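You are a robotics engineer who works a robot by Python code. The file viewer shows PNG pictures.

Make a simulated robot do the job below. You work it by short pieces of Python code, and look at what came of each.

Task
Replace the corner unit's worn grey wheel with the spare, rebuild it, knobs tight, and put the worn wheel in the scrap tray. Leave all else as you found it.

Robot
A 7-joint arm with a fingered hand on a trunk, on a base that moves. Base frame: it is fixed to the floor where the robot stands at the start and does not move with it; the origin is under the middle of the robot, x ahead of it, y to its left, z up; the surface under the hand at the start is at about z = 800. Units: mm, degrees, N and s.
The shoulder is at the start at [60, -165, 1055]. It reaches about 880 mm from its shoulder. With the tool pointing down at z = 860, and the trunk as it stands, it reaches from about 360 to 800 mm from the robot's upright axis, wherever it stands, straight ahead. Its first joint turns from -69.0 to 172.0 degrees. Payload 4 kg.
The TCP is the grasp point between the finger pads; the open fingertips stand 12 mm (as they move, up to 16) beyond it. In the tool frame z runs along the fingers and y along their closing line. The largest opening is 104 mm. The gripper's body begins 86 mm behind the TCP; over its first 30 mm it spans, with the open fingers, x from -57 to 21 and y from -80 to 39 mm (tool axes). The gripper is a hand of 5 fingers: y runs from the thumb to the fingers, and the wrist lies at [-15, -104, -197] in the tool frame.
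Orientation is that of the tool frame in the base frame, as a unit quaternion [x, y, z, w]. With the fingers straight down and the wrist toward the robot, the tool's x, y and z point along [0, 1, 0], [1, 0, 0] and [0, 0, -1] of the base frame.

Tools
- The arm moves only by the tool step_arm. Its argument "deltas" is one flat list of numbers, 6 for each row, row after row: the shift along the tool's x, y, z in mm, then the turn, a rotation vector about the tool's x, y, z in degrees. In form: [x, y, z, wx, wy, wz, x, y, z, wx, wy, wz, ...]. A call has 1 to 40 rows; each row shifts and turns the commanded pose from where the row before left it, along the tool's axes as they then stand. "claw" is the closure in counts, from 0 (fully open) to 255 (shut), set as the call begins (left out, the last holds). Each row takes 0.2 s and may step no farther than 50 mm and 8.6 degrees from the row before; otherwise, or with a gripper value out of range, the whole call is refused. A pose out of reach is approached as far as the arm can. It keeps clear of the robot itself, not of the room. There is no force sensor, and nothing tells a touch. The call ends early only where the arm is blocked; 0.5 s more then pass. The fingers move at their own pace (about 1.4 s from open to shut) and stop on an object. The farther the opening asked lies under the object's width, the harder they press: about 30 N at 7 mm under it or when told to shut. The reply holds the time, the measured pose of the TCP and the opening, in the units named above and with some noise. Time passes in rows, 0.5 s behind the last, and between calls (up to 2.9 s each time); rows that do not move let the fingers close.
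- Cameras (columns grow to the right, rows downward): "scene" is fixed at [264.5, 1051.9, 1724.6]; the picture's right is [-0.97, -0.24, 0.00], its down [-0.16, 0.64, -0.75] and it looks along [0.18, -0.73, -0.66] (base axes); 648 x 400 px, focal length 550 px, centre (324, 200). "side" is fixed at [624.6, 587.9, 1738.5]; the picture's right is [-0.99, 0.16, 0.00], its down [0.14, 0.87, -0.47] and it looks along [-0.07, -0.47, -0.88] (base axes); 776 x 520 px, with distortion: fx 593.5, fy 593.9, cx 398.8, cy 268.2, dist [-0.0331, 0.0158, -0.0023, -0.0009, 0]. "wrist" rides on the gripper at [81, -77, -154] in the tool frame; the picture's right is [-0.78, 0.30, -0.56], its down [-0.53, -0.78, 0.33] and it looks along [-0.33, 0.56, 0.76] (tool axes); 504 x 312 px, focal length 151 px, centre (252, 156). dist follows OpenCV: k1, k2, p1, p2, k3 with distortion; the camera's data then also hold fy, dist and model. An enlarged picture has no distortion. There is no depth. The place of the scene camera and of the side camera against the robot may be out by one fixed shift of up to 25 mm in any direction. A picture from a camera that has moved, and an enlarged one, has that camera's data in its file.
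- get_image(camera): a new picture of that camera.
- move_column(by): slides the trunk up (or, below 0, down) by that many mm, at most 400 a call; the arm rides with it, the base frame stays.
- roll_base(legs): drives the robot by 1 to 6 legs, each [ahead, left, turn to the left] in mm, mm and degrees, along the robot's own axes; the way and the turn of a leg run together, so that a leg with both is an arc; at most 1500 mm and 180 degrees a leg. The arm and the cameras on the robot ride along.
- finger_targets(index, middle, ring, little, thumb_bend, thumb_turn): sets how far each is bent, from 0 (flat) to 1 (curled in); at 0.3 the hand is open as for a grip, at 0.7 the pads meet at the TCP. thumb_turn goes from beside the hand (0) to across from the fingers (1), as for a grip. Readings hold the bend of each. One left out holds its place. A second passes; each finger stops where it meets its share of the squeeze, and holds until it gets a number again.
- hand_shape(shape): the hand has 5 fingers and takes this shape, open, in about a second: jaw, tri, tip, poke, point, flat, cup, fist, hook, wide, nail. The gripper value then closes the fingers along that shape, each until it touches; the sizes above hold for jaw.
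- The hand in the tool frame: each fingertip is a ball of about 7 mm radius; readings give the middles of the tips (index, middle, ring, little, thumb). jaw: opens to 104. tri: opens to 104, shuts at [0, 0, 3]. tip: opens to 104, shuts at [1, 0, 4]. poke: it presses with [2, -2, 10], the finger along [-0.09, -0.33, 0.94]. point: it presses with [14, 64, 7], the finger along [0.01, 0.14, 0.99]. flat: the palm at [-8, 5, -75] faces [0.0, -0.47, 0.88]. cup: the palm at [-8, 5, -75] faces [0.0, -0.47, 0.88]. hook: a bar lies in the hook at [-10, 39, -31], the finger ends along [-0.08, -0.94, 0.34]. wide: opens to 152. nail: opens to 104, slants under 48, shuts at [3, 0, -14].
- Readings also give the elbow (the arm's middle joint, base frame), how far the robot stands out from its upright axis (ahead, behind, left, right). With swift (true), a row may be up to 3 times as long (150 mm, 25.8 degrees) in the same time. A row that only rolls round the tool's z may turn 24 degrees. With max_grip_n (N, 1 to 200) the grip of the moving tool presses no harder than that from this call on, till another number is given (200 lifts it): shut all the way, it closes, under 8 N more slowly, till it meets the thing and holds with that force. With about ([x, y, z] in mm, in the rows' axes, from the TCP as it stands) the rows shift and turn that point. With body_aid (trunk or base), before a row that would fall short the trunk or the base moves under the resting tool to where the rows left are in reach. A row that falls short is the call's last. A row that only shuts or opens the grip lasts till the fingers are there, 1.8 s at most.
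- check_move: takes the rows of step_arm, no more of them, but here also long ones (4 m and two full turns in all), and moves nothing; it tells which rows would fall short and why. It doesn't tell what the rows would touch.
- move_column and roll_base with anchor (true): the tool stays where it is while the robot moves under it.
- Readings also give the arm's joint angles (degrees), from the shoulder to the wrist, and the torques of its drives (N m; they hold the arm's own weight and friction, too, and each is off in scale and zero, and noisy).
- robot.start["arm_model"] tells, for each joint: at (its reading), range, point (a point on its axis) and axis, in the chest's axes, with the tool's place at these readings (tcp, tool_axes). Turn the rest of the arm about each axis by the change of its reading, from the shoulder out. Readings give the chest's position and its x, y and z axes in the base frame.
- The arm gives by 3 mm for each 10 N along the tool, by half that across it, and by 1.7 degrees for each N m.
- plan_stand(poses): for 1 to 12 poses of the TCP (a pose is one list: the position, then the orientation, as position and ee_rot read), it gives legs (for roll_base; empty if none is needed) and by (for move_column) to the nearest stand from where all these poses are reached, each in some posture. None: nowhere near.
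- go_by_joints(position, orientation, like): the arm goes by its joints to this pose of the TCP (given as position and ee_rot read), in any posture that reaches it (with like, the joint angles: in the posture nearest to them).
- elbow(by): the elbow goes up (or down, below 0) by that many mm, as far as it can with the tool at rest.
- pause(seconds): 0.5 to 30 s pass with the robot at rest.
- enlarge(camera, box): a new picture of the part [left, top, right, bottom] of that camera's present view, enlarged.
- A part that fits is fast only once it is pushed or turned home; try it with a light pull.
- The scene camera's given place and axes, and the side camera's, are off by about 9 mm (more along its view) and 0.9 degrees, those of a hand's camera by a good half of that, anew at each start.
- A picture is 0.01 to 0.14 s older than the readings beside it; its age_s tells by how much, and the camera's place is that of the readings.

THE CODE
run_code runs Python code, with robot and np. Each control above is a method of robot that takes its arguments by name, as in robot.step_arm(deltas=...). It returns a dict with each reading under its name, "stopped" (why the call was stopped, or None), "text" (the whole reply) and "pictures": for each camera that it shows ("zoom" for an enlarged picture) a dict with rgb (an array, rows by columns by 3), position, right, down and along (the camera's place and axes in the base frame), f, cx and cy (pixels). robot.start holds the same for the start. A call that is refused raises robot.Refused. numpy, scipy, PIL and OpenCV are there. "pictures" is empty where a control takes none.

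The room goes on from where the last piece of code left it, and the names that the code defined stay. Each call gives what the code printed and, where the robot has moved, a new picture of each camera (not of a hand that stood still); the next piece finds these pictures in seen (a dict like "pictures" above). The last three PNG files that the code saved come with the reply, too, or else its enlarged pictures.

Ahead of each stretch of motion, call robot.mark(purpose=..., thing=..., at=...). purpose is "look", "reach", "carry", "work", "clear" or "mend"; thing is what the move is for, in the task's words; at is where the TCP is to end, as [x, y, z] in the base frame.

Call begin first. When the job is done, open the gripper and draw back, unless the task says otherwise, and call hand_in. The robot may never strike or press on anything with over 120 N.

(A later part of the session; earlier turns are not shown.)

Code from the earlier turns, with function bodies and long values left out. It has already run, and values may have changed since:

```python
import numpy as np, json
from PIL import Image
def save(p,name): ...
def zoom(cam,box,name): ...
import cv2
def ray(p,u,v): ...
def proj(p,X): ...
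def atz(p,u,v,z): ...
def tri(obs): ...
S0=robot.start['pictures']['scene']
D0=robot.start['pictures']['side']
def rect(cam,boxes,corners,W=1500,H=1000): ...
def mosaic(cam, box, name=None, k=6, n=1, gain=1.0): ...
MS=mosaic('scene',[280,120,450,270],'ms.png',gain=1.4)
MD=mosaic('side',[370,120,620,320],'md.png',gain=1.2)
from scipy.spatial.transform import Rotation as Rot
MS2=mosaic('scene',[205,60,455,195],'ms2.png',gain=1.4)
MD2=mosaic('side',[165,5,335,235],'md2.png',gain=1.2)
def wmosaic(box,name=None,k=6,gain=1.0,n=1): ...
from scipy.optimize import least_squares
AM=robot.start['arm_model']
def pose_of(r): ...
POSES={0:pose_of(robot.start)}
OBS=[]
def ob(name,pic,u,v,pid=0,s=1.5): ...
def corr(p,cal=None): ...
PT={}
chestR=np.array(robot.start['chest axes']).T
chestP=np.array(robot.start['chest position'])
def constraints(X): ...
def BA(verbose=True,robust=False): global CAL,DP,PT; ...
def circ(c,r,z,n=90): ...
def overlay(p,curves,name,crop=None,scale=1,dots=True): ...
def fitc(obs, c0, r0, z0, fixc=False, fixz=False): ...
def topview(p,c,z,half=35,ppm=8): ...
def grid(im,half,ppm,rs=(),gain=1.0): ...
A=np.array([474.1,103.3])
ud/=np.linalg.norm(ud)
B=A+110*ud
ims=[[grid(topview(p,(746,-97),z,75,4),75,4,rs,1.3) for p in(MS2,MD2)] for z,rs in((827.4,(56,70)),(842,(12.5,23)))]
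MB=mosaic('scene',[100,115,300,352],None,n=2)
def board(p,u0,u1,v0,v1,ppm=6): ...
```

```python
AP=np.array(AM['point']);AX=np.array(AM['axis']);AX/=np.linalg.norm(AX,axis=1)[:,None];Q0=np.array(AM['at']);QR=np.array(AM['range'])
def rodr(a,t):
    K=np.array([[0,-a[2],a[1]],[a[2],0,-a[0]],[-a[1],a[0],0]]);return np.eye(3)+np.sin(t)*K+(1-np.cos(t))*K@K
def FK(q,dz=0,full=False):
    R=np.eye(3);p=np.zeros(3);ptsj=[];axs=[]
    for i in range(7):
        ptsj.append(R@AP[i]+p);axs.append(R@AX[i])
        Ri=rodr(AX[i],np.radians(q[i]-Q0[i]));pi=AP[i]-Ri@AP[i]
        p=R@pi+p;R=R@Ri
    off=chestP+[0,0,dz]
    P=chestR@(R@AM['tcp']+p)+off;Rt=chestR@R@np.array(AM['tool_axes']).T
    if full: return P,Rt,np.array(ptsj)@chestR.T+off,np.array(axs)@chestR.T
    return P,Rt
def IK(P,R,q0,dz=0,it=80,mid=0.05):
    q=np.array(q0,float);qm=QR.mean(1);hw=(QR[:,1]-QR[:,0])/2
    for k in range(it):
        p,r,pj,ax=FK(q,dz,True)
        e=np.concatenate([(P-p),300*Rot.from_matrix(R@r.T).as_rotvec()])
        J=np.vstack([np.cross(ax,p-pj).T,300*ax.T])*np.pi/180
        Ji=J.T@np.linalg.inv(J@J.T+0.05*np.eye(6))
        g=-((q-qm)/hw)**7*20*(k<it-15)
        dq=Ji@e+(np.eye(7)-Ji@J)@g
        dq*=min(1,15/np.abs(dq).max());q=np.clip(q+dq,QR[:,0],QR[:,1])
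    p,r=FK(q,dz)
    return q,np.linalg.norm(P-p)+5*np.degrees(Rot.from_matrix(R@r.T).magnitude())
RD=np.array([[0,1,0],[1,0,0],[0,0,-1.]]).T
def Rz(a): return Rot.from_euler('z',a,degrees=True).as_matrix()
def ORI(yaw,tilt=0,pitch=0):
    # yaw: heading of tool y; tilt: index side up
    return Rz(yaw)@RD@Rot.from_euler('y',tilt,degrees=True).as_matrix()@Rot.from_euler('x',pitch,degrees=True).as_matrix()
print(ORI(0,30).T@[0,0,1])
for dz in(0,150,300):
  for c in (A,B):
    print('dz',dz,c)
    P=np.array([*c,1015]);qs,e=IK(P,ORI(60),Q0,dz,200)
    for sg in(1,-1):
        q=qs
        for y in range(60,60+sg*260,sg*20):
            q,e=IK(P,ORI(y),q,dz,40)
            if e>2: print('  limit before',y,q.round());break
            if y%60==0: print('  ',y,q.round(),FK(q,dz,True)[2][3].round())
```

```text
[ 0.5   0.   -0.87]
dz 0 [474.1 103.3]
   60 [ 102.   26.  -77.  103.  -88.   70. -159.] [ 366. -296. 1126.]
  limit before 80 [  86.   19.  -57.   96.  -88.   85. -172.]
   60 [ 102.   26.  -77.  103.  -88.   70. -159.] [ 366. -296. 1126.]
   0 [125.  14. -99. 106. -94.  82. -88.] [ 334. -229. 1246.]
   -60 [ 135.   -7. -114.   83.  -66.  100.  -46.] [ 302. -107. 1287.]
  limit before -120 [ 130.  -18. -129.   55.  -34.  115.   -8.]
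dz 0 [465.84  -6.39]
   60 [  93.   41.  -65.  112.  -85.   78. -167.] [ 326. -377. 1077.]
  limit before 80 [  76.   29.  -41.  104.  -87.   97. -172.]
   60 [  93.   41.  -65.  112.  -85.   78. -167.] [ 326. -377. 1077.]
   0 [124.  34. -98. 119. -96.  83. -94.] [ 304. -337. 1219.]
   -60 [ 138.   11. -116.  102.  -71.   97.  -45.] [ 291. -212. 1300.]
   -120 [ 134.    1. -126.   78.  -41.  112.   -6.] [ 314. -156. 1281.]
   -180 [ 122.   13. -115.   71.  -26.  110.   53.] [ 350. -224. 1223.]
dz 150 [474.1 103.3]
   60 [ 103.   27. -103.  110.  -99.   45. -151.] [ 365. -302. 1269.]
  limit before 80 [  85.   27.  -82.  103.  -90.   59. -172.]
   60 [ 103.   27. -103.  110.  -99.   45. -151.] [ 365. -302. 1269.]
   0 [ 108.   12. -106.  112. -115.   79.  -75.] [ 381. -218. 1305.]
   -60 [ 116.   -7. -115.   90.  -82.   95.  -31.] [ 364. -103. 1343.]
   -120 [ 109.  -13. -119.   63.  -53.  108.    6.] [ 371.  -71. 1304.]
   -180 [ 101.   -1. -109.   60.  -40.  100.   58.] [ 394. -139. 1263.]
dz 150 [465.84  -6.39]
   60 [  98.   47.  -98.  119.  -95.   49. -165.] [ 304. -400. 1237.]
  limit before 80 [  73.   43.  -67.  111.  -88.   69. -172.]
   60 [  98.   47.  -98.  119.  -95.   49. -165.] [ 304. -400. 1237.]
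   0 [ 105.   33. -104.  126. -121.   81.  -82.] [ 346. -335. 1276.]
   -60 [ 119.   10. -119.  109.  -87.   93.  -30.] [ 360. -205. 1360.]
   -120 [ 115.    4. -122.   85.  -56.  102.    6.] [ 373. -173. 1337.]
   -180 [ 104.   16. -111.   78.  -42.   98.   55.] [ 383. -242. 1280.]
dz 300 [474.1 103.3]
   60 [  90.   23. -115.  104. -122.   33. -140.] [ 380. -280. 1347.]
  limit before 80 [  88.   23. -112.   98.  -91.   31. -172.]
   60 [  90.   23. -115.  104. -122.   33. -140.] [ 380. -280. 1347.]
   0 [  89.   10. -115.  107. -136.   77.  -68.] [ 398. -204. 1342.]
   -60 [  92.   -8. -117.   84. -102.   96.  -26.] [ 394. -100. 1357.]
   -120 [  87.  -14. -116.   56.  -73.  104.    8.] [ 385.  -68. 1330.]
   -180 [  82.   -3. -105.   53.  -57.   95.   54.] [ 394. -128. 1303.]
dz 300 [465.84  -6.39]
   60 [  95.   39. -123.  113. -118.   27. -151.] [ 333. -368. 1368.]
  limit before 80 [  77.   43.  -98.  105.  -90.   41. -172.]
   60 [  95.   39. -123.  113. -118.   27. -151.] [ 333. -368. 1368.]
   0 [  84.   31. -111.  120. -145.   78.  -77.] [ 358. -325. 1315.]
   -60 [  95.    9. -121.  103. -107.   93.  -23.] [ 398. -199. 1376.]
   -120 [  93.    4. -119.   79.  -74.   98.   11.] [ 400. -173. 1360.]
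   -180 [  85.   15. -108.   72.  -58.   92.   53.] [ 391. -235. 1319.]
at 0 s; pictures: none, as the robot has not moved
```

```python
LAST=robot.start;LOG=[]
def state_of(r,near=0):
    P,R=pose_of(r)
    # R = Rz(yaw) RD Ry(tilt) Rx(pitch);  Rz(yaw) RD = RD Rz(-yaw)
    a,b,c=Rot.from_matrix(RD.T@R).as_euler('ZYX',degrees=True)
    y=-a;y+=360*round((near-y)/360)
    return np.array([*P,y,b,c])
def PR(s,g=(0,0,0)):
    R=ORI(*s[3:6]);return np.array(s[:3],float)-R@np.array(g,float),R
CMD=state_of(LAST)
def show(r):
    s=state_of(r,CMD[3])
    print('t %.1f'%r['clock'],'meas',s,'err',s-CMD,'gap',r.get('finger_gap'),'stopped',r['stopped'])
    print('   q',r['joint angles'],'tau',r['joint torques'],'chest z',r['chest position'][2]);print('   tips',r['fingertips'],'bend',r['bend'])
def upd(r,quiet=False):
    global LAST
    LAST=r;LOG.append({k:v for k,v in r.items() if k!='pictures'})
    if not quiet: show(r)
    return r
def plan(s0,wps,g=(0,0,0),w=8.0,wroll=20.0,ease=True):
    # wps: list of (state, speed mm/row, blend mm); states name the point g of the tool
    s0=np.array(s0,float).copy();s0[:3]+=ORI(*s0[3:])@np.array(g,float)
    S=[s0]+[np.array(x[0],float) for x in wps];V=[x[1] for x in wps];Bl=[x[2] if len(x)>2 else 0 for x in wps]
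    L=lambda a,b:max(np.linalg.norm((b-a)[:3]),2*np.abs((b-a)[3:]).max(),1e-6)
    dense=[S[0]];vs=[];cur=S[0]
    for i in range(1,len(S)):
        if i<len(S)-1 and Bl[i-1]>0:
            fa=min(Bl[i-1]/L(S[i-1],S[i]),.5 if i>1 else .9);fb=min(Bl[i-1]/L(S[i],S[i+1]),.5 if i<len(S)-2 else .9)
            a=S[i]+(S[i-1]-S[i])*fa;b=S[i]+(S[i+1]-S[i])*fb
        else: a=b=S[i]
        for t in np.linspace(0,1,61)[1:]: dense.append(cur+(a-cur)*t);vs.append(V[i-1])
        if a is not b:
            for t in np.linspace(0,1,31)[1:]: dense.append((1-t)**2*a+2*t*(1-t)*S[i]+t*t*b);vs.append(V[i-1]*(1-t)+V[i]*t)
        cur=b
    D=np.array(dense);PRs=[PR(s,g) for s in D]
    pure=np.abs(D[:,4:]).max()<1e-6
    dp=np.array([np.linalg.norm(PRs[i+1][0]-PRs[i][0]) for i in range(len(D)-1)])
    da=np.array([np.degrees(Rot.from_matrix(PRs[i][1].T@PRs[i+1][1]).magnitude()) for i in range(len(D)-1)])
    dt=np.maximum(dp/np.array(vs),da/(wroll if pure and dp.sum()<25 else w))+1e-9
    T=np.concatenate([[0],np.cumsum(dt)]);tot=T[-1]
    ra=min(2.0,tot) if ease else 0
    n=max(1,int(np.ceil(tot+ra)));tt=np.arange(1,n+1)*(tot+ra)/n
    if ra>0: tt=np.where(tt<ra,tt**2/(2*ra),np.where(tt>tot,tot-(tot+ra-tt)**2/(2*ra),tt-ra/2))
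    out=np.stack([np.interp(tt,T,D[:,k]) for k in range(6)],1)
    for o in out: o[:3]=PR(o,g)[0]
    return out
def rows_of(s0,states):
    P,R=PR(s0);rows=[]
    for s in states:
        P2,R2=PR(s);rows.append([*(R.T@(P2-P)),*np.degrees(Rot.from_matrix(R.T@R2).as_rotvec())]);P,R=P2,R2
    return np.round(np.array(rows),4)
def check(states,s0=None):
    s0=CMD if s0 is None else s0
    k=int(np.ceil(len(states)/40));st=list(states[::-1][::k][::-1])
    r=robot.check_move(deltas=rows_of(s0,st).ravel().tolist());print('check:',r['text']);return r
def run(states,claw=None,grip=None,quiet=False,pre=0,post=0):
    global CMD
    states=[CMD.copy()]*pre+list(states);states+= [states[-1]]*post
    nch=int(np.ceil(len(states)/40));per=int(np.ceil(len(states)/nch))
    for i in range(0,len(states),per):
        ch=states[i:i+per];kw={}
        if claw is not None and i==0: kw['claw']=int(claw)
        if grip is not None and i==0: kw['max_grip_n']=grip
        r=robot.step_arm(deltas=rows_of(CMD,ch).ravel().tolist(),**kw)
        CMD=np.array(ch[-1],float);upd(r,quiet or i+per<len(states))
        if r['stopped']:
            print('STOPPED',r['text']);CMD=state_of(r,CMD[3]);raise RuntimeError('stopped')
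    return r
def go(wps,g=(0,0,0),claw=None,grip=None,quiet=False,pre=0,post=0,**kw):
    return run(plan(CMD,wps,g,**kw),claw,grip,quiet,pre,post)
def grip(claw,n=None,quiet=False):
    return run([CMD.copy()],claw,n,quiet)
def mark(p,t,at): robot.mark(purpose=p,thing=t,at=[round(float(v),1) for v in at[:3]])
print(CMD)
mark('reach','knob on the wheel shaft',[*A,1017])
r=robot.move_column(by=200);CMD[2]+=200;upd(r)
r=robot.hand_shape(shape='tri');upd(r)
st=plan(CMD,[([*A,1075,-166,0,0],40)]);print(len(st));check(st)
check(plan(CMD,[([*A,1075,-166,0,0],40),([*A,1017,-166,0,0],40),([*A,1017,50,0,0],40)]))
check(plan(CMD,[([*A,1075,-238,0,0],40),([*A,1017,-238,0,0],40),([*A,1017,50,0,0],40)]))
```

```text
[303.9  181.5  981.     0.    -0.08   0.08]
t 3.0 meas [ 304.7   182.1  1180.2     0.     -0.08    0.08] err [ 0.8  0.6 -0.8  0.   0.   0. ] gap 103.9 stopped None
   q [123.6, -5.3, -85.1, 116.7, -90.7, 96.1, -58.2] tau [13.18, 4.9, 7.6, -3.79, -0.52, 0.62, -0.13] chest z 1254.6
   tips [[6.2, 58.0, 3.1], [-11.3, 58.7, 4.3], [-27.5, 59.3, 0.0], [-43.5, 56.9, -19.3], [-0.9, -59.4, 2.1]] bend [0.3, 0.3, 0.3, 0.3, 0.3, 0.97]
t 4.0 meas [ 305.7   183.   1180.4     0.     -0.08    0.08] err [ 1.8  1.5 -0.6  0.   0.   0. ] gap 101.9 stopped None
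   q [123.7, -5.3, -85.1, 116.6, -90.6, 96.1, -58.2] tau [12.96, 4.18, 6.84, -3.54, -0.55, 0.48, -0.11] chest z 1254.6
   tips [[9.5, 57.7, 2.9], [-9.4, 58.5, 3.3], [-25.4, -8.4, -50.7], [-35.9, -8.8, -56.2], [-0.9, -59.4, 2.1]] bend [0.31, 0.3, 0.92, 0.92, 0.3, 0.97]
23
check: every row is in reach
fingertips at the last pose, as now bent (base frame): [[420.0, 82.0, 1073.0], [415.0, 99.0, 1072.0], [476.0, 131.0, 1127.0], [474.0, 142.0, 1132.0], [531.0, 119.0, 1074.0]]
check: every row is in reach
fingertips at the last pose, as now bent (base frame): [[505.0, 155.0, 1014.0], [519.0, 144.0, 1013.0], [488.0, 82.0, 1068.0], [496.0, 75.0, 1073.0], [436.0, 60.0, 1015.0]]
check: every row is in reach
fingertips at the last pose, as now bent (base frame): [[505.0, 155.0, 1015.0], [519.0, 144.0, 1014.0], [488.0, 82.0, 1069.0], [496.0, 75.0, 1074.0], [436.0, 59.0, 1016.0]]
at 4 s; pictures: scene, wrist, side
```

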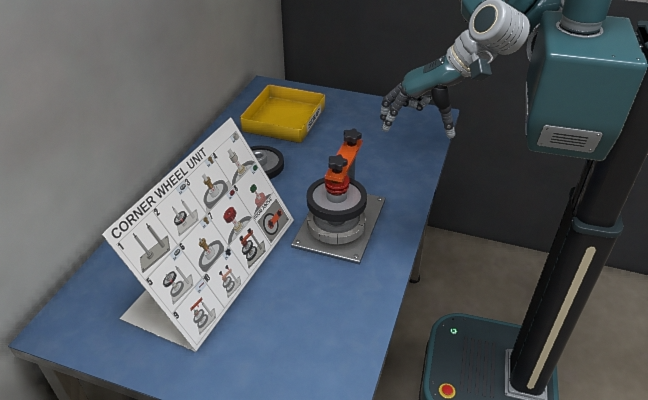

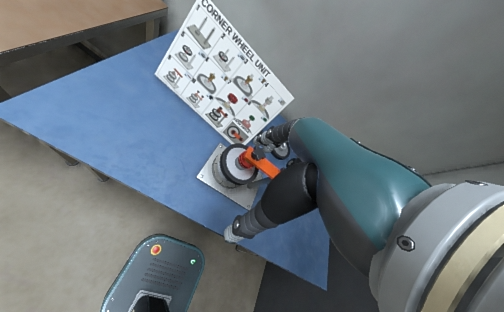

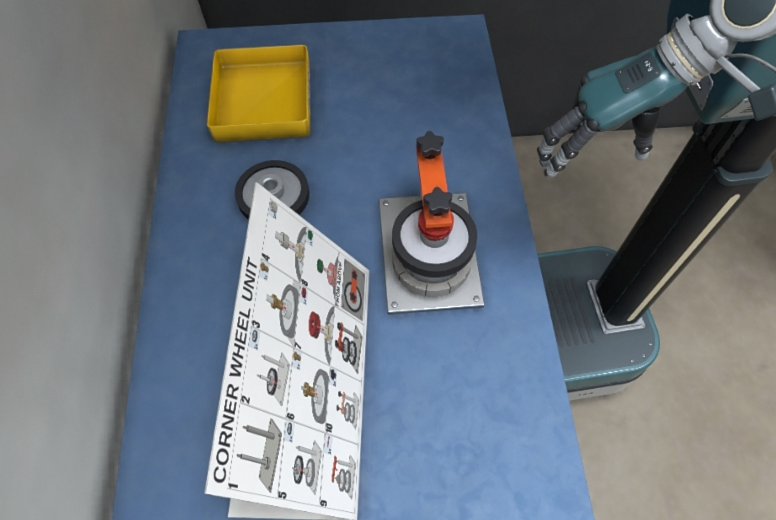

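```python
for i in range(6):
    p=robot.get_image(camera='wrist')['pictures']['wrist'];print(p['position'],p['along'],p['age_s'])
for r in [robot.start]+LOG: print(r['position'],r['chest position'],r['robot x, y, heading'],FK(r['joint angles'],r['chest position'][2]-chestP[2])[0])
MS5=mosaic('scene',[370,40,500,145],'ms5.png',gain=1.4)
MD5=mosaic('side',[530,20,740,185],'md5.png',gain=1.2)
MW5=wmosaic([180,60,330,250],'mw5.png',gain=1.1)
```

```text
[ 229.   262.8 1335.2] [ 0.55 -0.33 -0.76] 0.035
[ 229.   262.8 1335.2] [ 0.55 -0.33 -0.76] 0.035
[ 229.   262.8 1335.2] [ 0.55 -0.33 -0.76] 0.035
[ 229.   262.8 1335.2] [ 0.55 -0.33 -0.76] 0.035
[ 229.   262.8 1335.2] [ 0.55 -0.33 -0.76] 0.035
[ 229.   262.8 1335.2] [ 0.55 -0.33 -0.76] 0.035
[303.9, 181.5, 981.0] [1.6, -0.6, 1054.8] [1.4, 2.3, 0.0] [302.53 182.35 981.14]
[304.7, 182.1, 1180.2] [2.7, 0.8, 1254.6] [1.4, 2.3, 0.0] [ 302.39  182.14 1181.55]
[305.7, 183.0, 1180.4] [2.6, 0.8, 1254.6] [1.4, 2.3, 0.0] [ 302.62  182.23 1182.1 ]
at 4 s; pictures: ms5.png, md5.png, mw5.png
```

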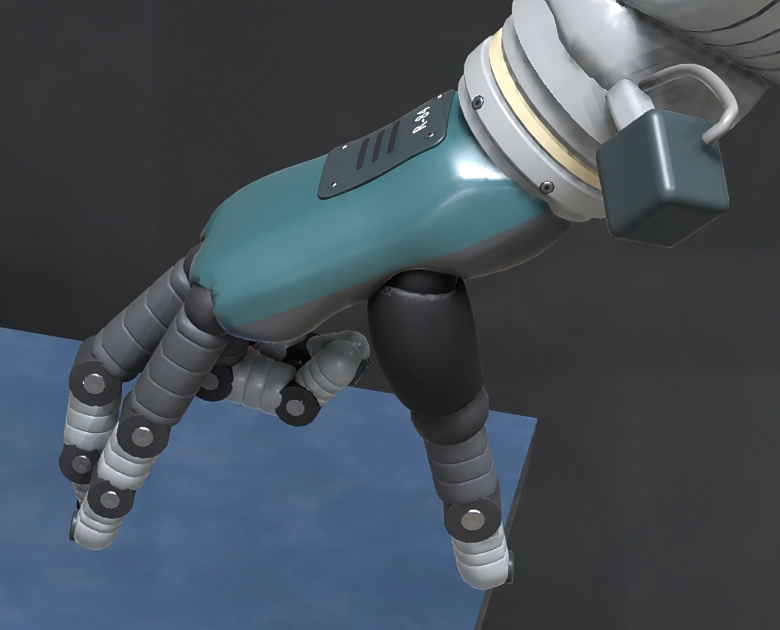

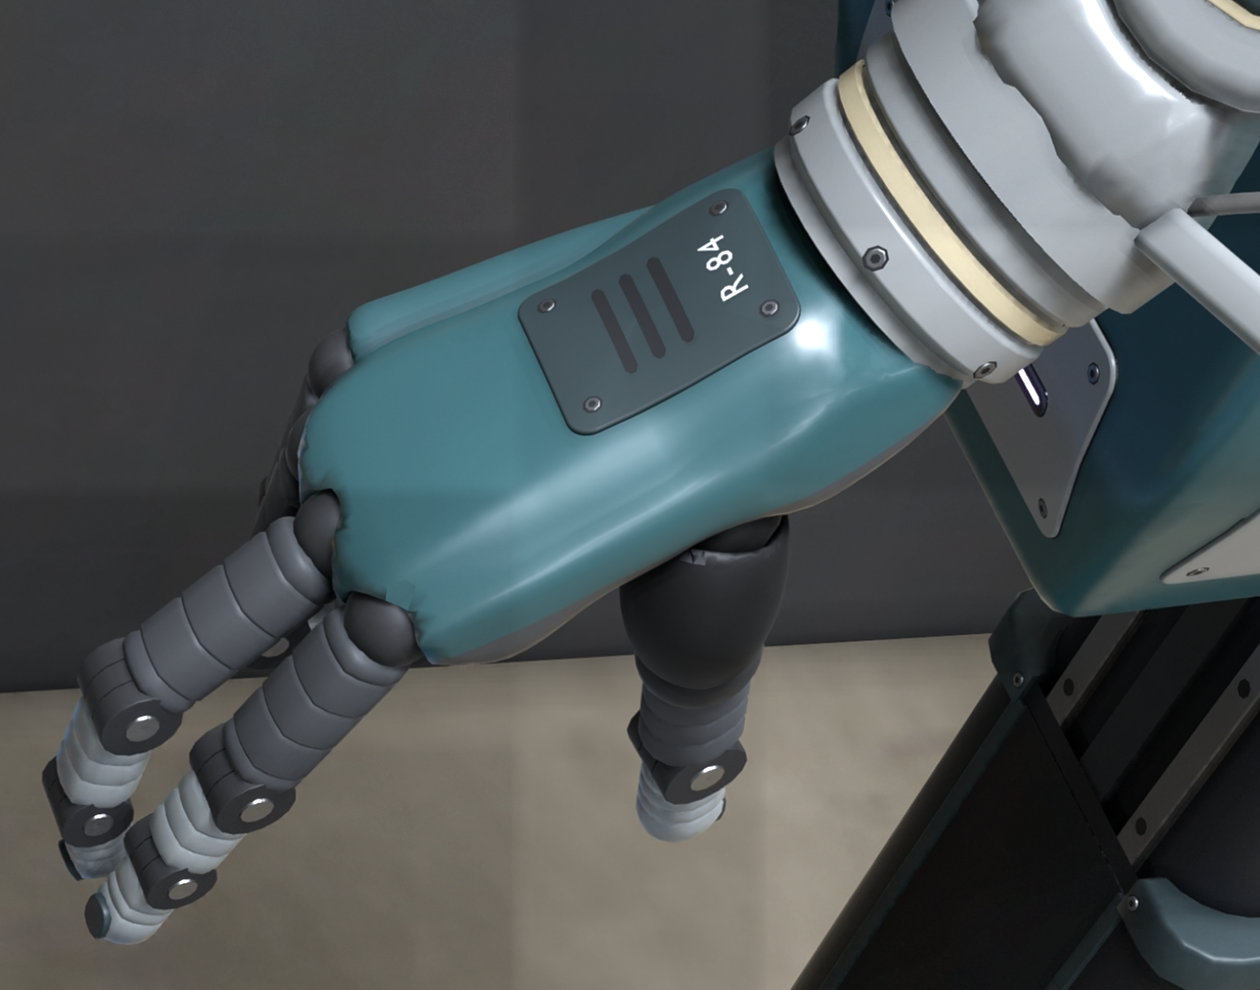

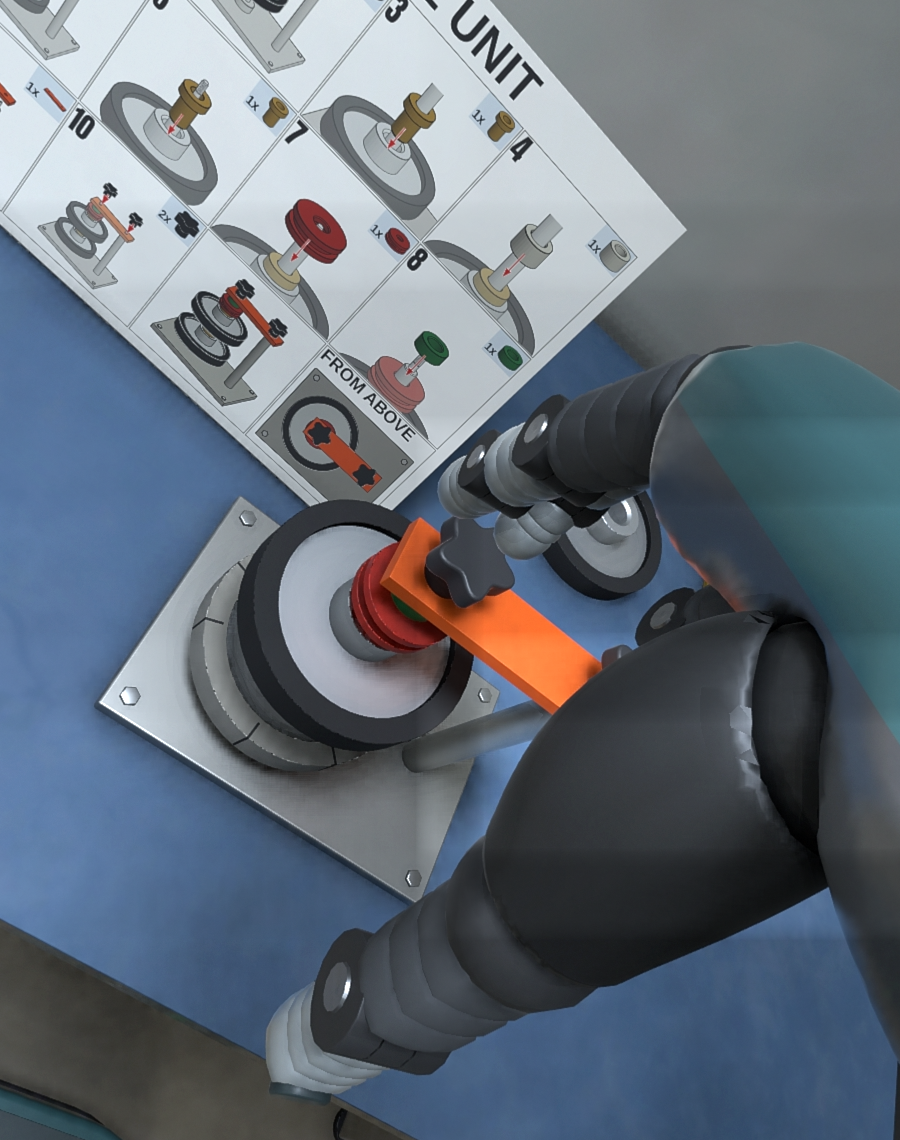

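```python
POSES[1]=pose_of(LAST)
for k,a,b in [('T:s1',(333,185),(592,404)),('T:s4',(431,135),(770,308)),('T:s3',(439,97),(718,208)),('T:w1',(477,102),(875,258)),('T:w2',(547,187),(985,370))]:
    ob(k,MS5,*a,1);ob(k,MD5,*b,1)
ob('T:s2',MD5,546,306,1);ob('tabB',MS5,537,418,1)
for k,a,b,c in [('iP1',(142,436),(257,810),(537,426)),('iD1',(110,499),(182,888),(477,457)),('tI1',(473,520),(707,778),(337,985))]:
    ob(k,MS5,*a,1);ob(k,MD5,*b,1);ob(k,MW5,*c,1)
for k,c in {'boltFL':(247,518),'boltFR':(129,695),'boltBL':(485,695),'boltBR':(413,878),'bTR':(686,230),'fTR':(637,257),'f48':(531,356),'barFL':(420,518),'barFR':(391,583)}.items(): ob(k,MW5,*c,1)
OBS=[o for o in OBS if o[0] not in('k1','k2')] + [o for o in OBS if o[0] in('k1','k2')]
BA()
for k in('boltFL','boltFR','boltBL','boltBR','barFL','barFR','tabA','T:s1','T:w2','iP1','iD1','tI1'): print(k,PT[k])
def centers():
    c=(PT['boltFL']+PT['boltFR'])[:2]/2;u=(PT['boltBL']-PT['boltFL'])[:2];u/=np.linalg.norm(u);return c,u
c,u=centers();print(c,u,(A-c)@u,np.cross(u,A-c))
print('worn top outer',fitc([(MS,[(164,590),(514,590),(343,703),(239,682),(499,636)]),(MD,[(337,1022),(177,925),(484,1003)])],A,60,860))
print('hub bottom',fitc([(MS,[(280,458),(402,458),(340,498)]),(MD,[(302,695),(472,695),(388,767)])],A,20,925))
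```

```text
CAL [[ 14.07 -12.52  -2.45   0.37  -0.82  -0.56]
 [ 12.37  -0.59 -11.76   0.06   0.26  -0.12]
 [  0.18   4.45   7.51  -0.47   0.09   0.17]] shift [-11.26  -0.31  10.15] rms 0.4968391158109091
  res T:s4 scene 0 [-3.84  0.85]
  res c56 scene 0 [0.08 3.33]
  res barFR wrist 1 [-1.5  -3.55]
cons [ 0.18  0.18  0.42 -0.18  0.44  0.03 -0.02 -0.03 -0.01 -0.22 -0.04 -0.01  0.12 -0.07  0.8   0.16 -0.04  0.03  0.03 -0.05 -0.   -0.01 -0.26  0.17  0.08 -0.03
  0.06  0.    0.01 -0.29  0.29]
[[ 0.32  0.25 -0.24 -0.05 -0.01 -0.06]
 [-0.31 -0.33  0.13  0.04  0.03  0.01]]
boltFL [549.34 169.78 819.57]
boltFR [406.94 180.47 819.57]
boltBL [533.46 -41.82 819.57]
boltBR [391.05 -31.14 819.57]
barFL [494.44 125.73 993.47]
barFR [454.61 128.2  993.23]
tabA [ 935.33 -597.85  806.56]
T:s1 [  -1.23   -0.77 -117.27]
T:w2 [  14.91  -58.73 -132.07]
iP1 [ 349.22  200.05 1219.82]
iD1 [ 357.17  198.33 1195.47]
tI1 [ 250.81  192.69 1202.23]
[478.14 175.13] [-0.07 -1.  ] 71.92604218883965 1.3488082423520327
worn top outer (array([472.45, 104.21,  69.07, 857.4 ]), np.float64(0.47))
hub bottom (array([472.64, 103.68,  23.27, 920.36]), np.float64(0.11))
at 4 s; pictures: none, as the robot has not moved
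```

```python
A=np.array([472.6,103.8]);B=A+110*u
CMD=np.array([304.9,182.4,1180.5,0,-0.08,0.08])
mark('reach','knob on the wheel shaft',[*A,1024])
go([([*A,1100,-150,0,0],40,40),([*A,1052,-166,0,0],20)],claw=80)
def box_around(cam,X,w,h):
    p0=dict(S0 if cam=='scene' else D0);p0['cam']=cam;p0.pop('dist',None)
    uv=proj(corr(p0),X)[0];W0,H0=(648,400) if cam=='scene' else (776,520)
    l=int(np.clip(uv[0]-w/2,3,W0-3-w));t=int(np.clip(uv[1]-h/2,3,H0-3-h));return [l,t,l+w,t+h]
def look(X,w=130,h=130,tag='a',wrist=True,wbox=(205,110,320,245)):
    ps=mosaic('scene',box_around('scene',X,w,h),tag+'s.png',gain=1.4)
    pd=mosaic('side',box_around('side',X,int(w*1.25),int(h*1.25)),tag+'d.png',gain=1.2)
    pw=wmosaic(list(wbox),tag+'w.png',gain=1.15) if wrist else None
    return ps,pd,pw
L2=look([*A+[30,0],1110],170,160)
```

```text
t 9.6 meas [ 471.4   105.2  1050.8  -165.78    0.23   -0.11] err [-1.2   1.4  -1.2   0.22  0.23 -0.11] gap 73.4 stopped None
   q [94.6, -3.5, -99.3, 59.0, -53.3, 109.0, 51.0] tau [21.04, 0.81, 7.11, -0.98, 0.75, 0.55, -0.1] chest z 1256.2
   tips [[8.5, 42.4, 4.0], [-9.4, 42.8, 4.1], [-24.8, -7.4, -55.1], [-35.8, -7.8, -62.5], [0.2, -44.6, 2.6]] bend [0.42, 0.43, 0.95, 0.96, 0.42, 0.99]
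at 10 s; pictures: scene, wrist, side, as.png, ad.png, aw.png
```

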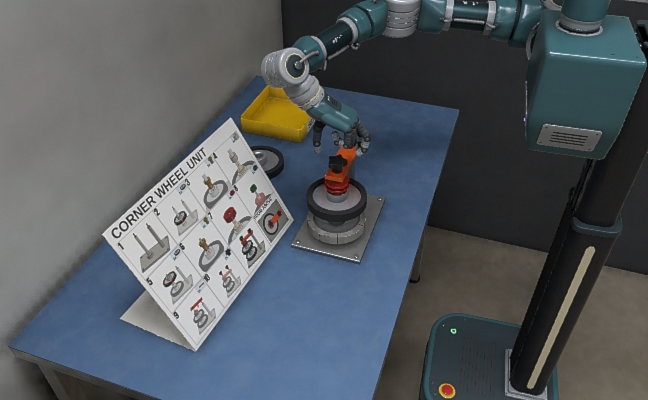

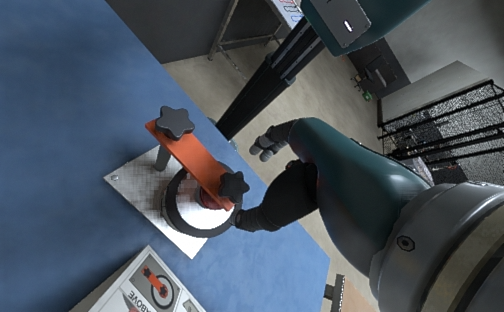

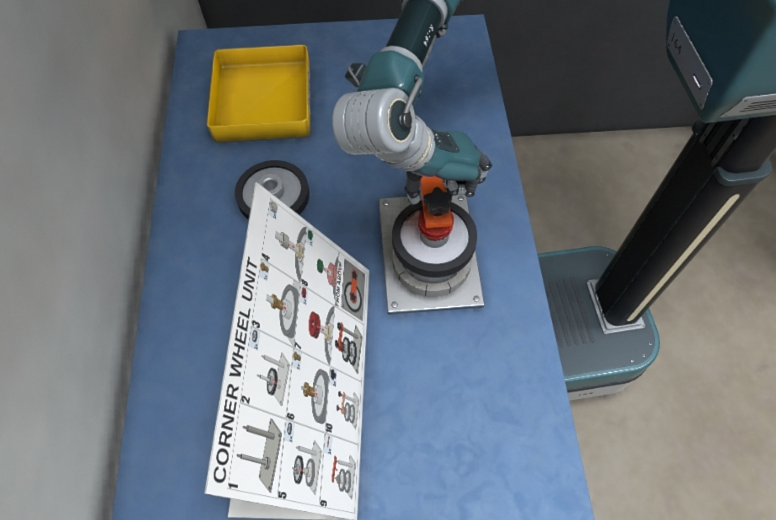

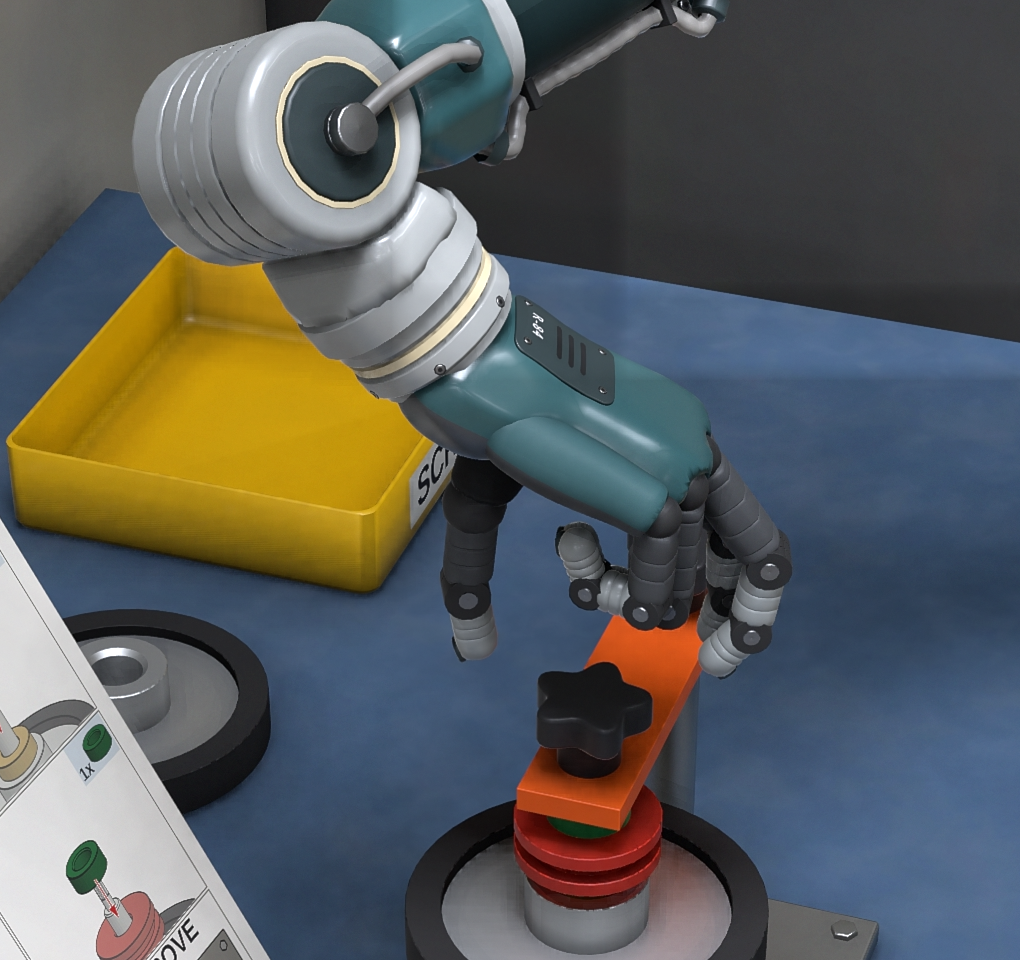

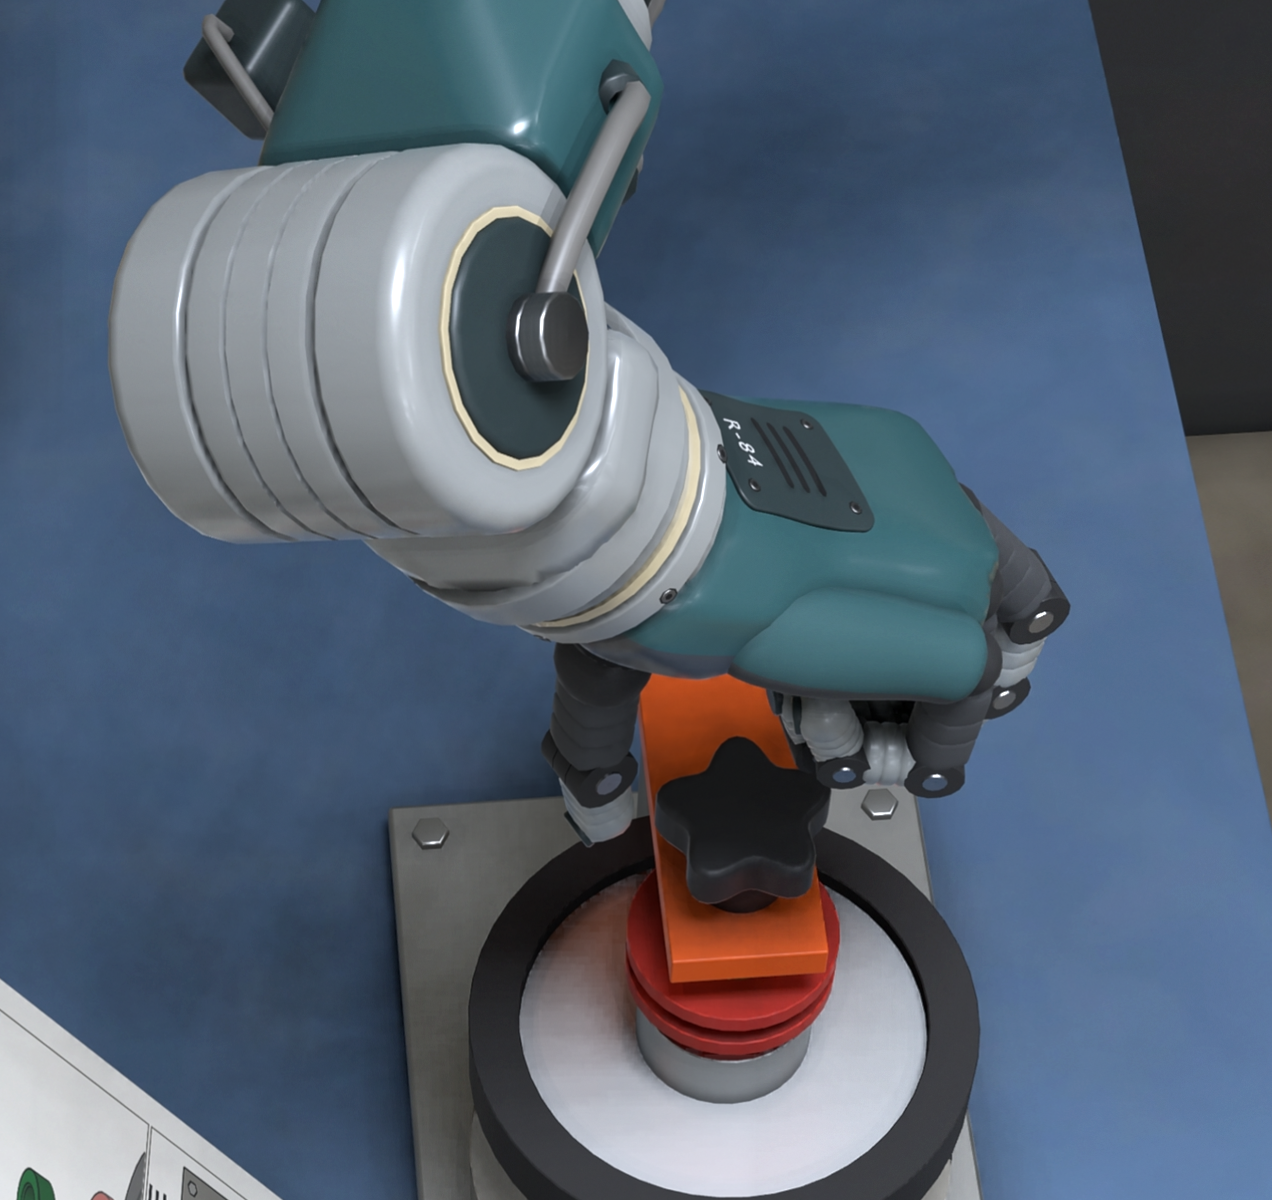

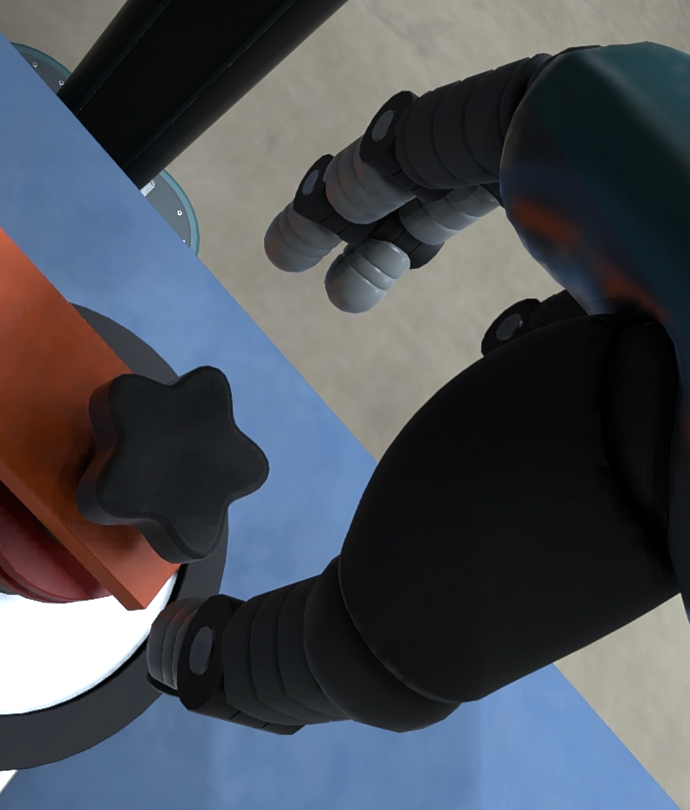

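```python
MW2=wmosaic([95,95,260,270],'mw2.png',gain=1.1)
```

```text
at 10 s; pictures: mw2.png
```

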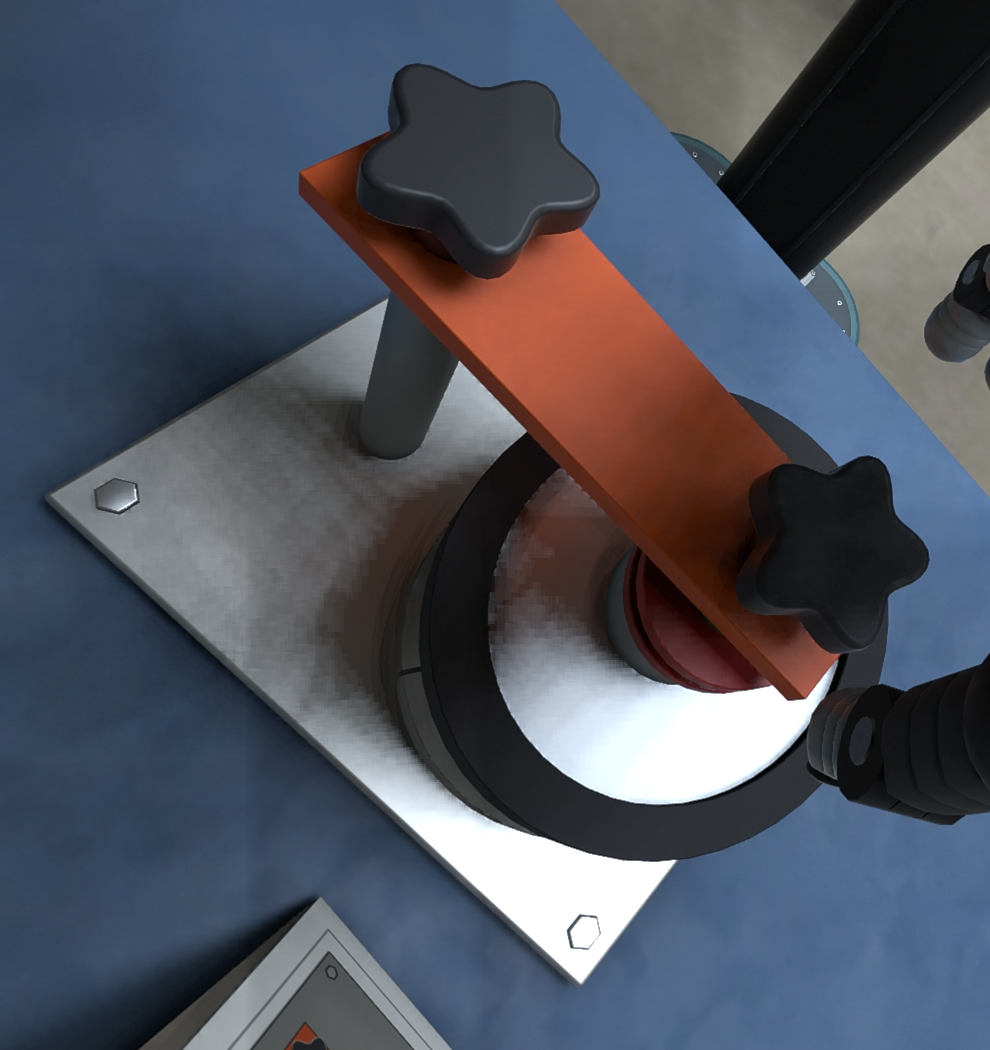

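```python
POSES[2]=pose_of(LAST);ps,pd,pw=L2
for k,a in [('T:s4',(527,303)),('T:s3',(531,346)),('T:s1',(601,351)),('T:s2',(602,390)),('T:w0',(500,301)),('boltBR',(843,929))]: ob(k,ps,*a,2)
for k,a in [('T:s3',(754,486)),('T:s1',(807,424)),('T:s2',(855,508)),('T:w0',(721,453))]: ob(k,pd,*a,2)
ob('T:w0',MD,1400,267,0);ob('T:w0',MD5,799,124,1)
for k,a in [('boltBL',(117,495)),('boltFL',(585,932)),('barFL',(805,699)),('barFLb',(788,699))]: ob(k,MW2,*a,2)
OBS=[o for o in OBS if not(o[0] in('k1','k2'))]
PT['T:w0']=np.array([-22,-30,-153.])
ft2=np.array(LAST['fingertips'])
ob('T:it2',pw,292,243,2,2);ob('T:mt2',pw,356,282,2,2);ob('T:mt2',ps,718,657,2,3);ob('T:tt2',ps,475,641,2,4)
PT['T:it2']=ft2[0];PT['T:mt2']=ft2[1];PT['T:tt2']=ft2[4]
_c0=constraints
def constraints(X):
    X=dict(X);X['k1']=X['k2']=np.zeros(3)
    return _c0(X)+list((X['T:it2']-ft2[0])/.6)+list((X['T:mt2']-ft2[1])/.6)+list((X['T:tt2']-ft2[4])/.6)
BA()
for k in('boltFL','boltFR','boltBL','boltBR','barFL','barFR','barFLb','tabA','T:s1','T:w2'): print(k,PT[k])
c,u=centers()
print('worn top outer',fitc([(MS,[(164,590),(514,590),(343,703),(239,682),(499,636)]),(MD,[(337,1022),(177,925),(484,1003)])],A,60,860))
print('hub bottom',fitc([(MS,[(280,458),(402,458),(340,498)]),(MD,[(302,695),(472,695),(388,767)])],A,20,925))
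print('tyre',fitc([(MS,[(160,455),(522,455),(340,568),(250,345)]),(MD,[(133,690),(644,690),(390,907),(300,480)]),(MW2,[(430,630),(650,860),(888,630),(500,808)]),(MW5,[(357,500),(360,751),(473,640)])],A,60,930))
ims=[[grid(topview(p,c_,1024,30,7),30,7,(14.5,22),1.6) for p in(MS,MD,MW2)] for c_ in(A,B)]
Image.fromarray(np.vstack([np.hstack(r) for r in ims])).save('k.png')
```

```text
CAL [[ 12.73  -9.26  -2.73   0.44  -0.79  -0.65]
 [ 11.65   2.79 -11.13   0.19   0.23  -0.19]
 [ -1.2    4.74   9.65  -0.53   0.17   0.03]] shift [-10.41   2.02   8.09] rms 0.5560684261105205
  res T:s4 scene 0 [-4.81  0.2 ]
  res c56 scene 0 [0.17 3.55]
  res barFR wrist 1 [-1.52 -3.82]
  res T:s3 scene 2 [-3.03 -3.4 ]
cons [ 0.48  0.4  -0.2   0.18  0.65 -0.47 -0.03 -0.05 -0.01 -0.3  -0.02  0.    0.1  -0.09  0.92  0.   -0.02  0.07 -0.03  0.02  0.1  -0.08 -0.17  0.1   0.08 -0.04
  0.05  0.01  0.36 -0.19 -0.28  0.13  0.1  -0.02 -0.24  0.58 -0.86 -0.15  0.21  0.22]
[[ 0.32  0.06 -0.38 -0.01 -0.01 -0.05]
 [-0.19 -0.21  0.33  0.08  0.03  0.03]
 [-0.26 -0.02  0.17  0.1   0.05 -0.02]]
boltFL [550.4  169.06 816.1 ]
boltFR [407.64 179.55 816.1 ]
boltBL [534.79 -43.38 816.11]
boltBR [392.03 -32.89 816.1 ]
barFL [495.4  125.57 990.88]
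barFR [455.55 127.8  990.61]
barFLb [495.16 125.42 982.2 ]
tabA [ 938.84 -602.19  802.71]
T:s1 [  -0.98   -0.01 -115.24]
T:w2 [  15.12  -58.1  -129.99]
worn top outer (array([473.35, 103.29,  69.24, 854.03]), np.float64(0.49))
hub bottom (array([473.6 , 102.87,  23.33, 917.22]), np.float64(0.12))
tyre (array([473.48, 101.76,  70.13, 922.42]), np.float64(3.07))
at 10 s; pictures: k.png
```

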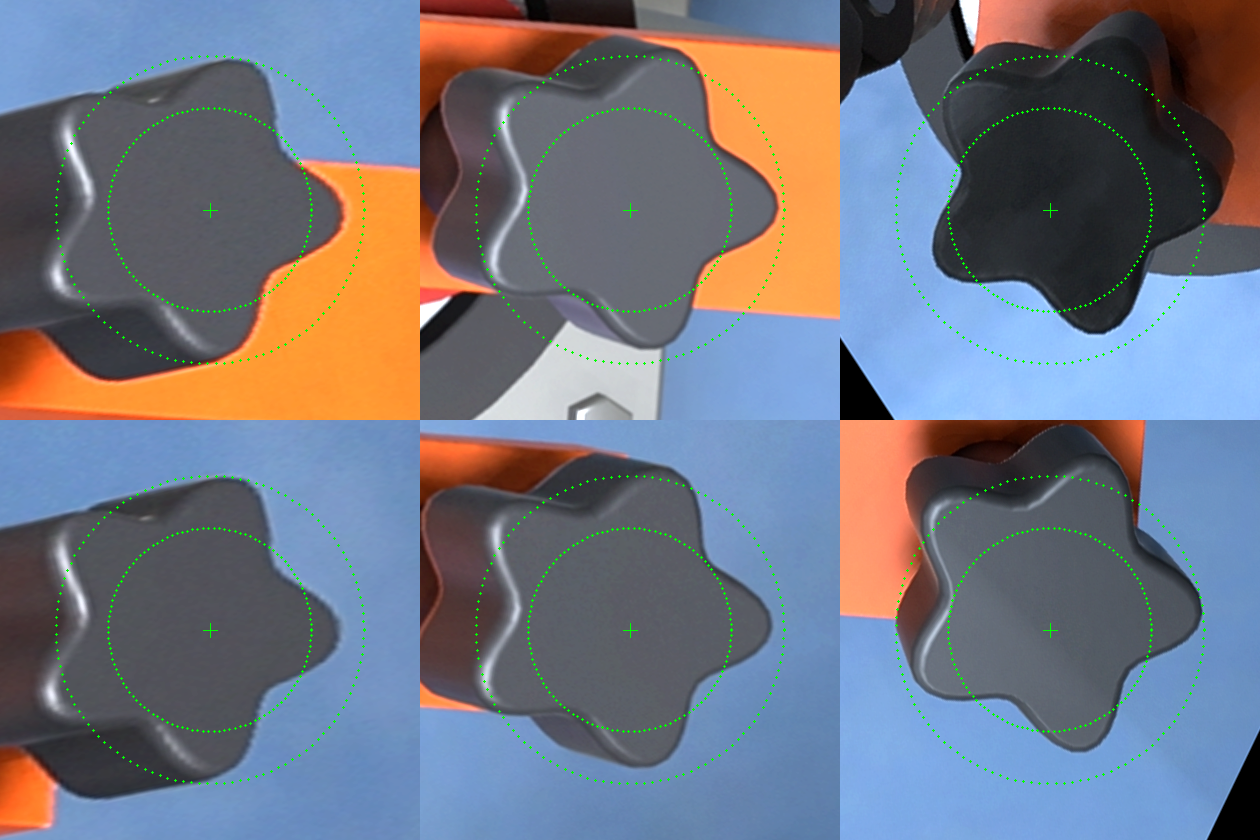

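```python
from scipy.ndimage import map_coordinates,gaussian_filter
def edgefit(pics,model,x0,free=None,ranges=(10,6,4,3),prior=None,name=None,half=None,verbose=True,thr=2.0):
    # model(x,campos)-> list of (N,3) polylines seen from campos
    x=np.array(x0,float);free=list(range(len(x))) if free is None else free
    qs=[corr(p) for p in pics]
    ims=[gaussian_filter(np.sqrt(p['rgb'].astype(np.float32))*16,(1,1,0)) for p in pics]
    for rg in ranges:
        tg=[]
        for k,(q,im) in enumerate(zip(qs,ims)):
            for j,cv in enumerate(model(x,q['position'])):
                uv=proj(q,cv);t=np.gradient(uv,axis=0);n=np.stack([t[:,1],-t[:,0]],1);n/=np.linalg.norm(n,axis=1)[:,None]+1e-9
                s=np.arange(-rg-1,rg+1.01,.5);S=uv[:,None]+n[:,None]*s[None,:,None]
                pr=np.stack([map_coordinates(im[...,c],[S[...,1],S[...,0]],order=1,mode='nearest') for c in range(3)],-1)
                g=np.linalg.norm(pr[:,4:]-pr[:,:-4],axis=-1)/2;ss=s[2:-2]
                i=(g*np.exp(-(ss/(1.5*rg))**2)).argmax(1);gm=g[np.arange(len(i)),i]
                ok=(gm>thr)&(i>0)&(i<len(ss)-1)&(uv[:,0]>rg)&(uv[:,1]>rg)&(uv[:,0]<im.shape[1]-rg)&(uv[:,1]<im.shape[0]-rg)
                tg.append((k,j,uv+n*ss[i][:,None],n,ok*np.minimum(gm/8,1)))
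        def f(y):
            xx=x.copy();xx[free]=y;M=[model(xx,q['position']) for q in qs]
            r=[((proj(qs[k],M[k][j])-T)*n).sum(1)*w for k,j,T,n,w in tg]
            r.append((y-np.array(x0,float)[free])*(0.02 if prior is None else np.array(prior)[free]))
            return np.concatenate(r)
        s_=least_squares(f,x[free],loss='cauchy',f_scale=max(rg/4,.8));x[free]=s_.x
    if verbose: print('fit',x,'med res',np.median(np.abs(s_.fun[s_.fun!=0])).round(2))
    if name:
        tiles=[]
        for p,q in zip(pics,qs):
            cv=model(x,q['position']);uv=proj(q,np.vstack(cv));c=(uv.min(0)+uv.max(0))/2;h=half or (np.ptp(uv,axis=0).max()/2+35)
            sc=480/(2*h);M=np.array([[sc,0,240-c[0]*sc],[0,sc,240-c[1]*sc]])
            im=cv2.warpAffine(p['rgb'],M,(480,480),flags=cv2.INTER_CUBIC)
            for w in uv*sc+M[:,2]: cv2.circle(im,(int(round(w[0])),int(round(w[1]))),1,(0,255,0),-1)
            tiles.append(im)
        Image.fromarray(np.hstack(tiles)).save(name)
    return x
def star(x,cam):
    # x: cx,cy,ztop,lobe angle,r mean,r amp ; far-side silhouette of the top
    a0=np.arctan2(c_ref[1]-cam[1],c_ref[0]-cam[0]);a=a0+np.radians(np.linspace(-95,95,70))
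    r=x[4]+x[5]*np.cos(5*(a-np.radians(x[3])))
    top=np.stack([x[0]+r*np.cos(a),x[1]+r*np.sin(a),np.full(len(a),x[2]-.6)],1)
    a=a0+np.pi+np.radians(np.linspace(-70,70,50));r=x[4]+x[5]*np.cos(5*(a-np.radians(x[3])))
    return [top,np.stack([x[0]+r*np.cos(a),x[1]+r*np.sin(a),np.full(len(a),x[2]-x[6])],1)]
c_ref=A
kA=edgefit([MS,MD,MW2],star,[473.6,103,1021,-94,18.5,3.5,12],name='k1.png')
c_ref=B
kB=edgefit([MS,MD,MW2],star,[465.4,-6.7,1021,-94,18.5,3.5,12],name='k2.png')
```

```text
fit [ 474.22  102.36 1020.69  -93.81   19.17    3.35   12.3 ] med res 0.49
fit [ 466.28   -7.02 1020.85  -93.62   19.06    3.36   12.71] med res 0.48
at 10 s; pictures: k1.png, k2.png
```

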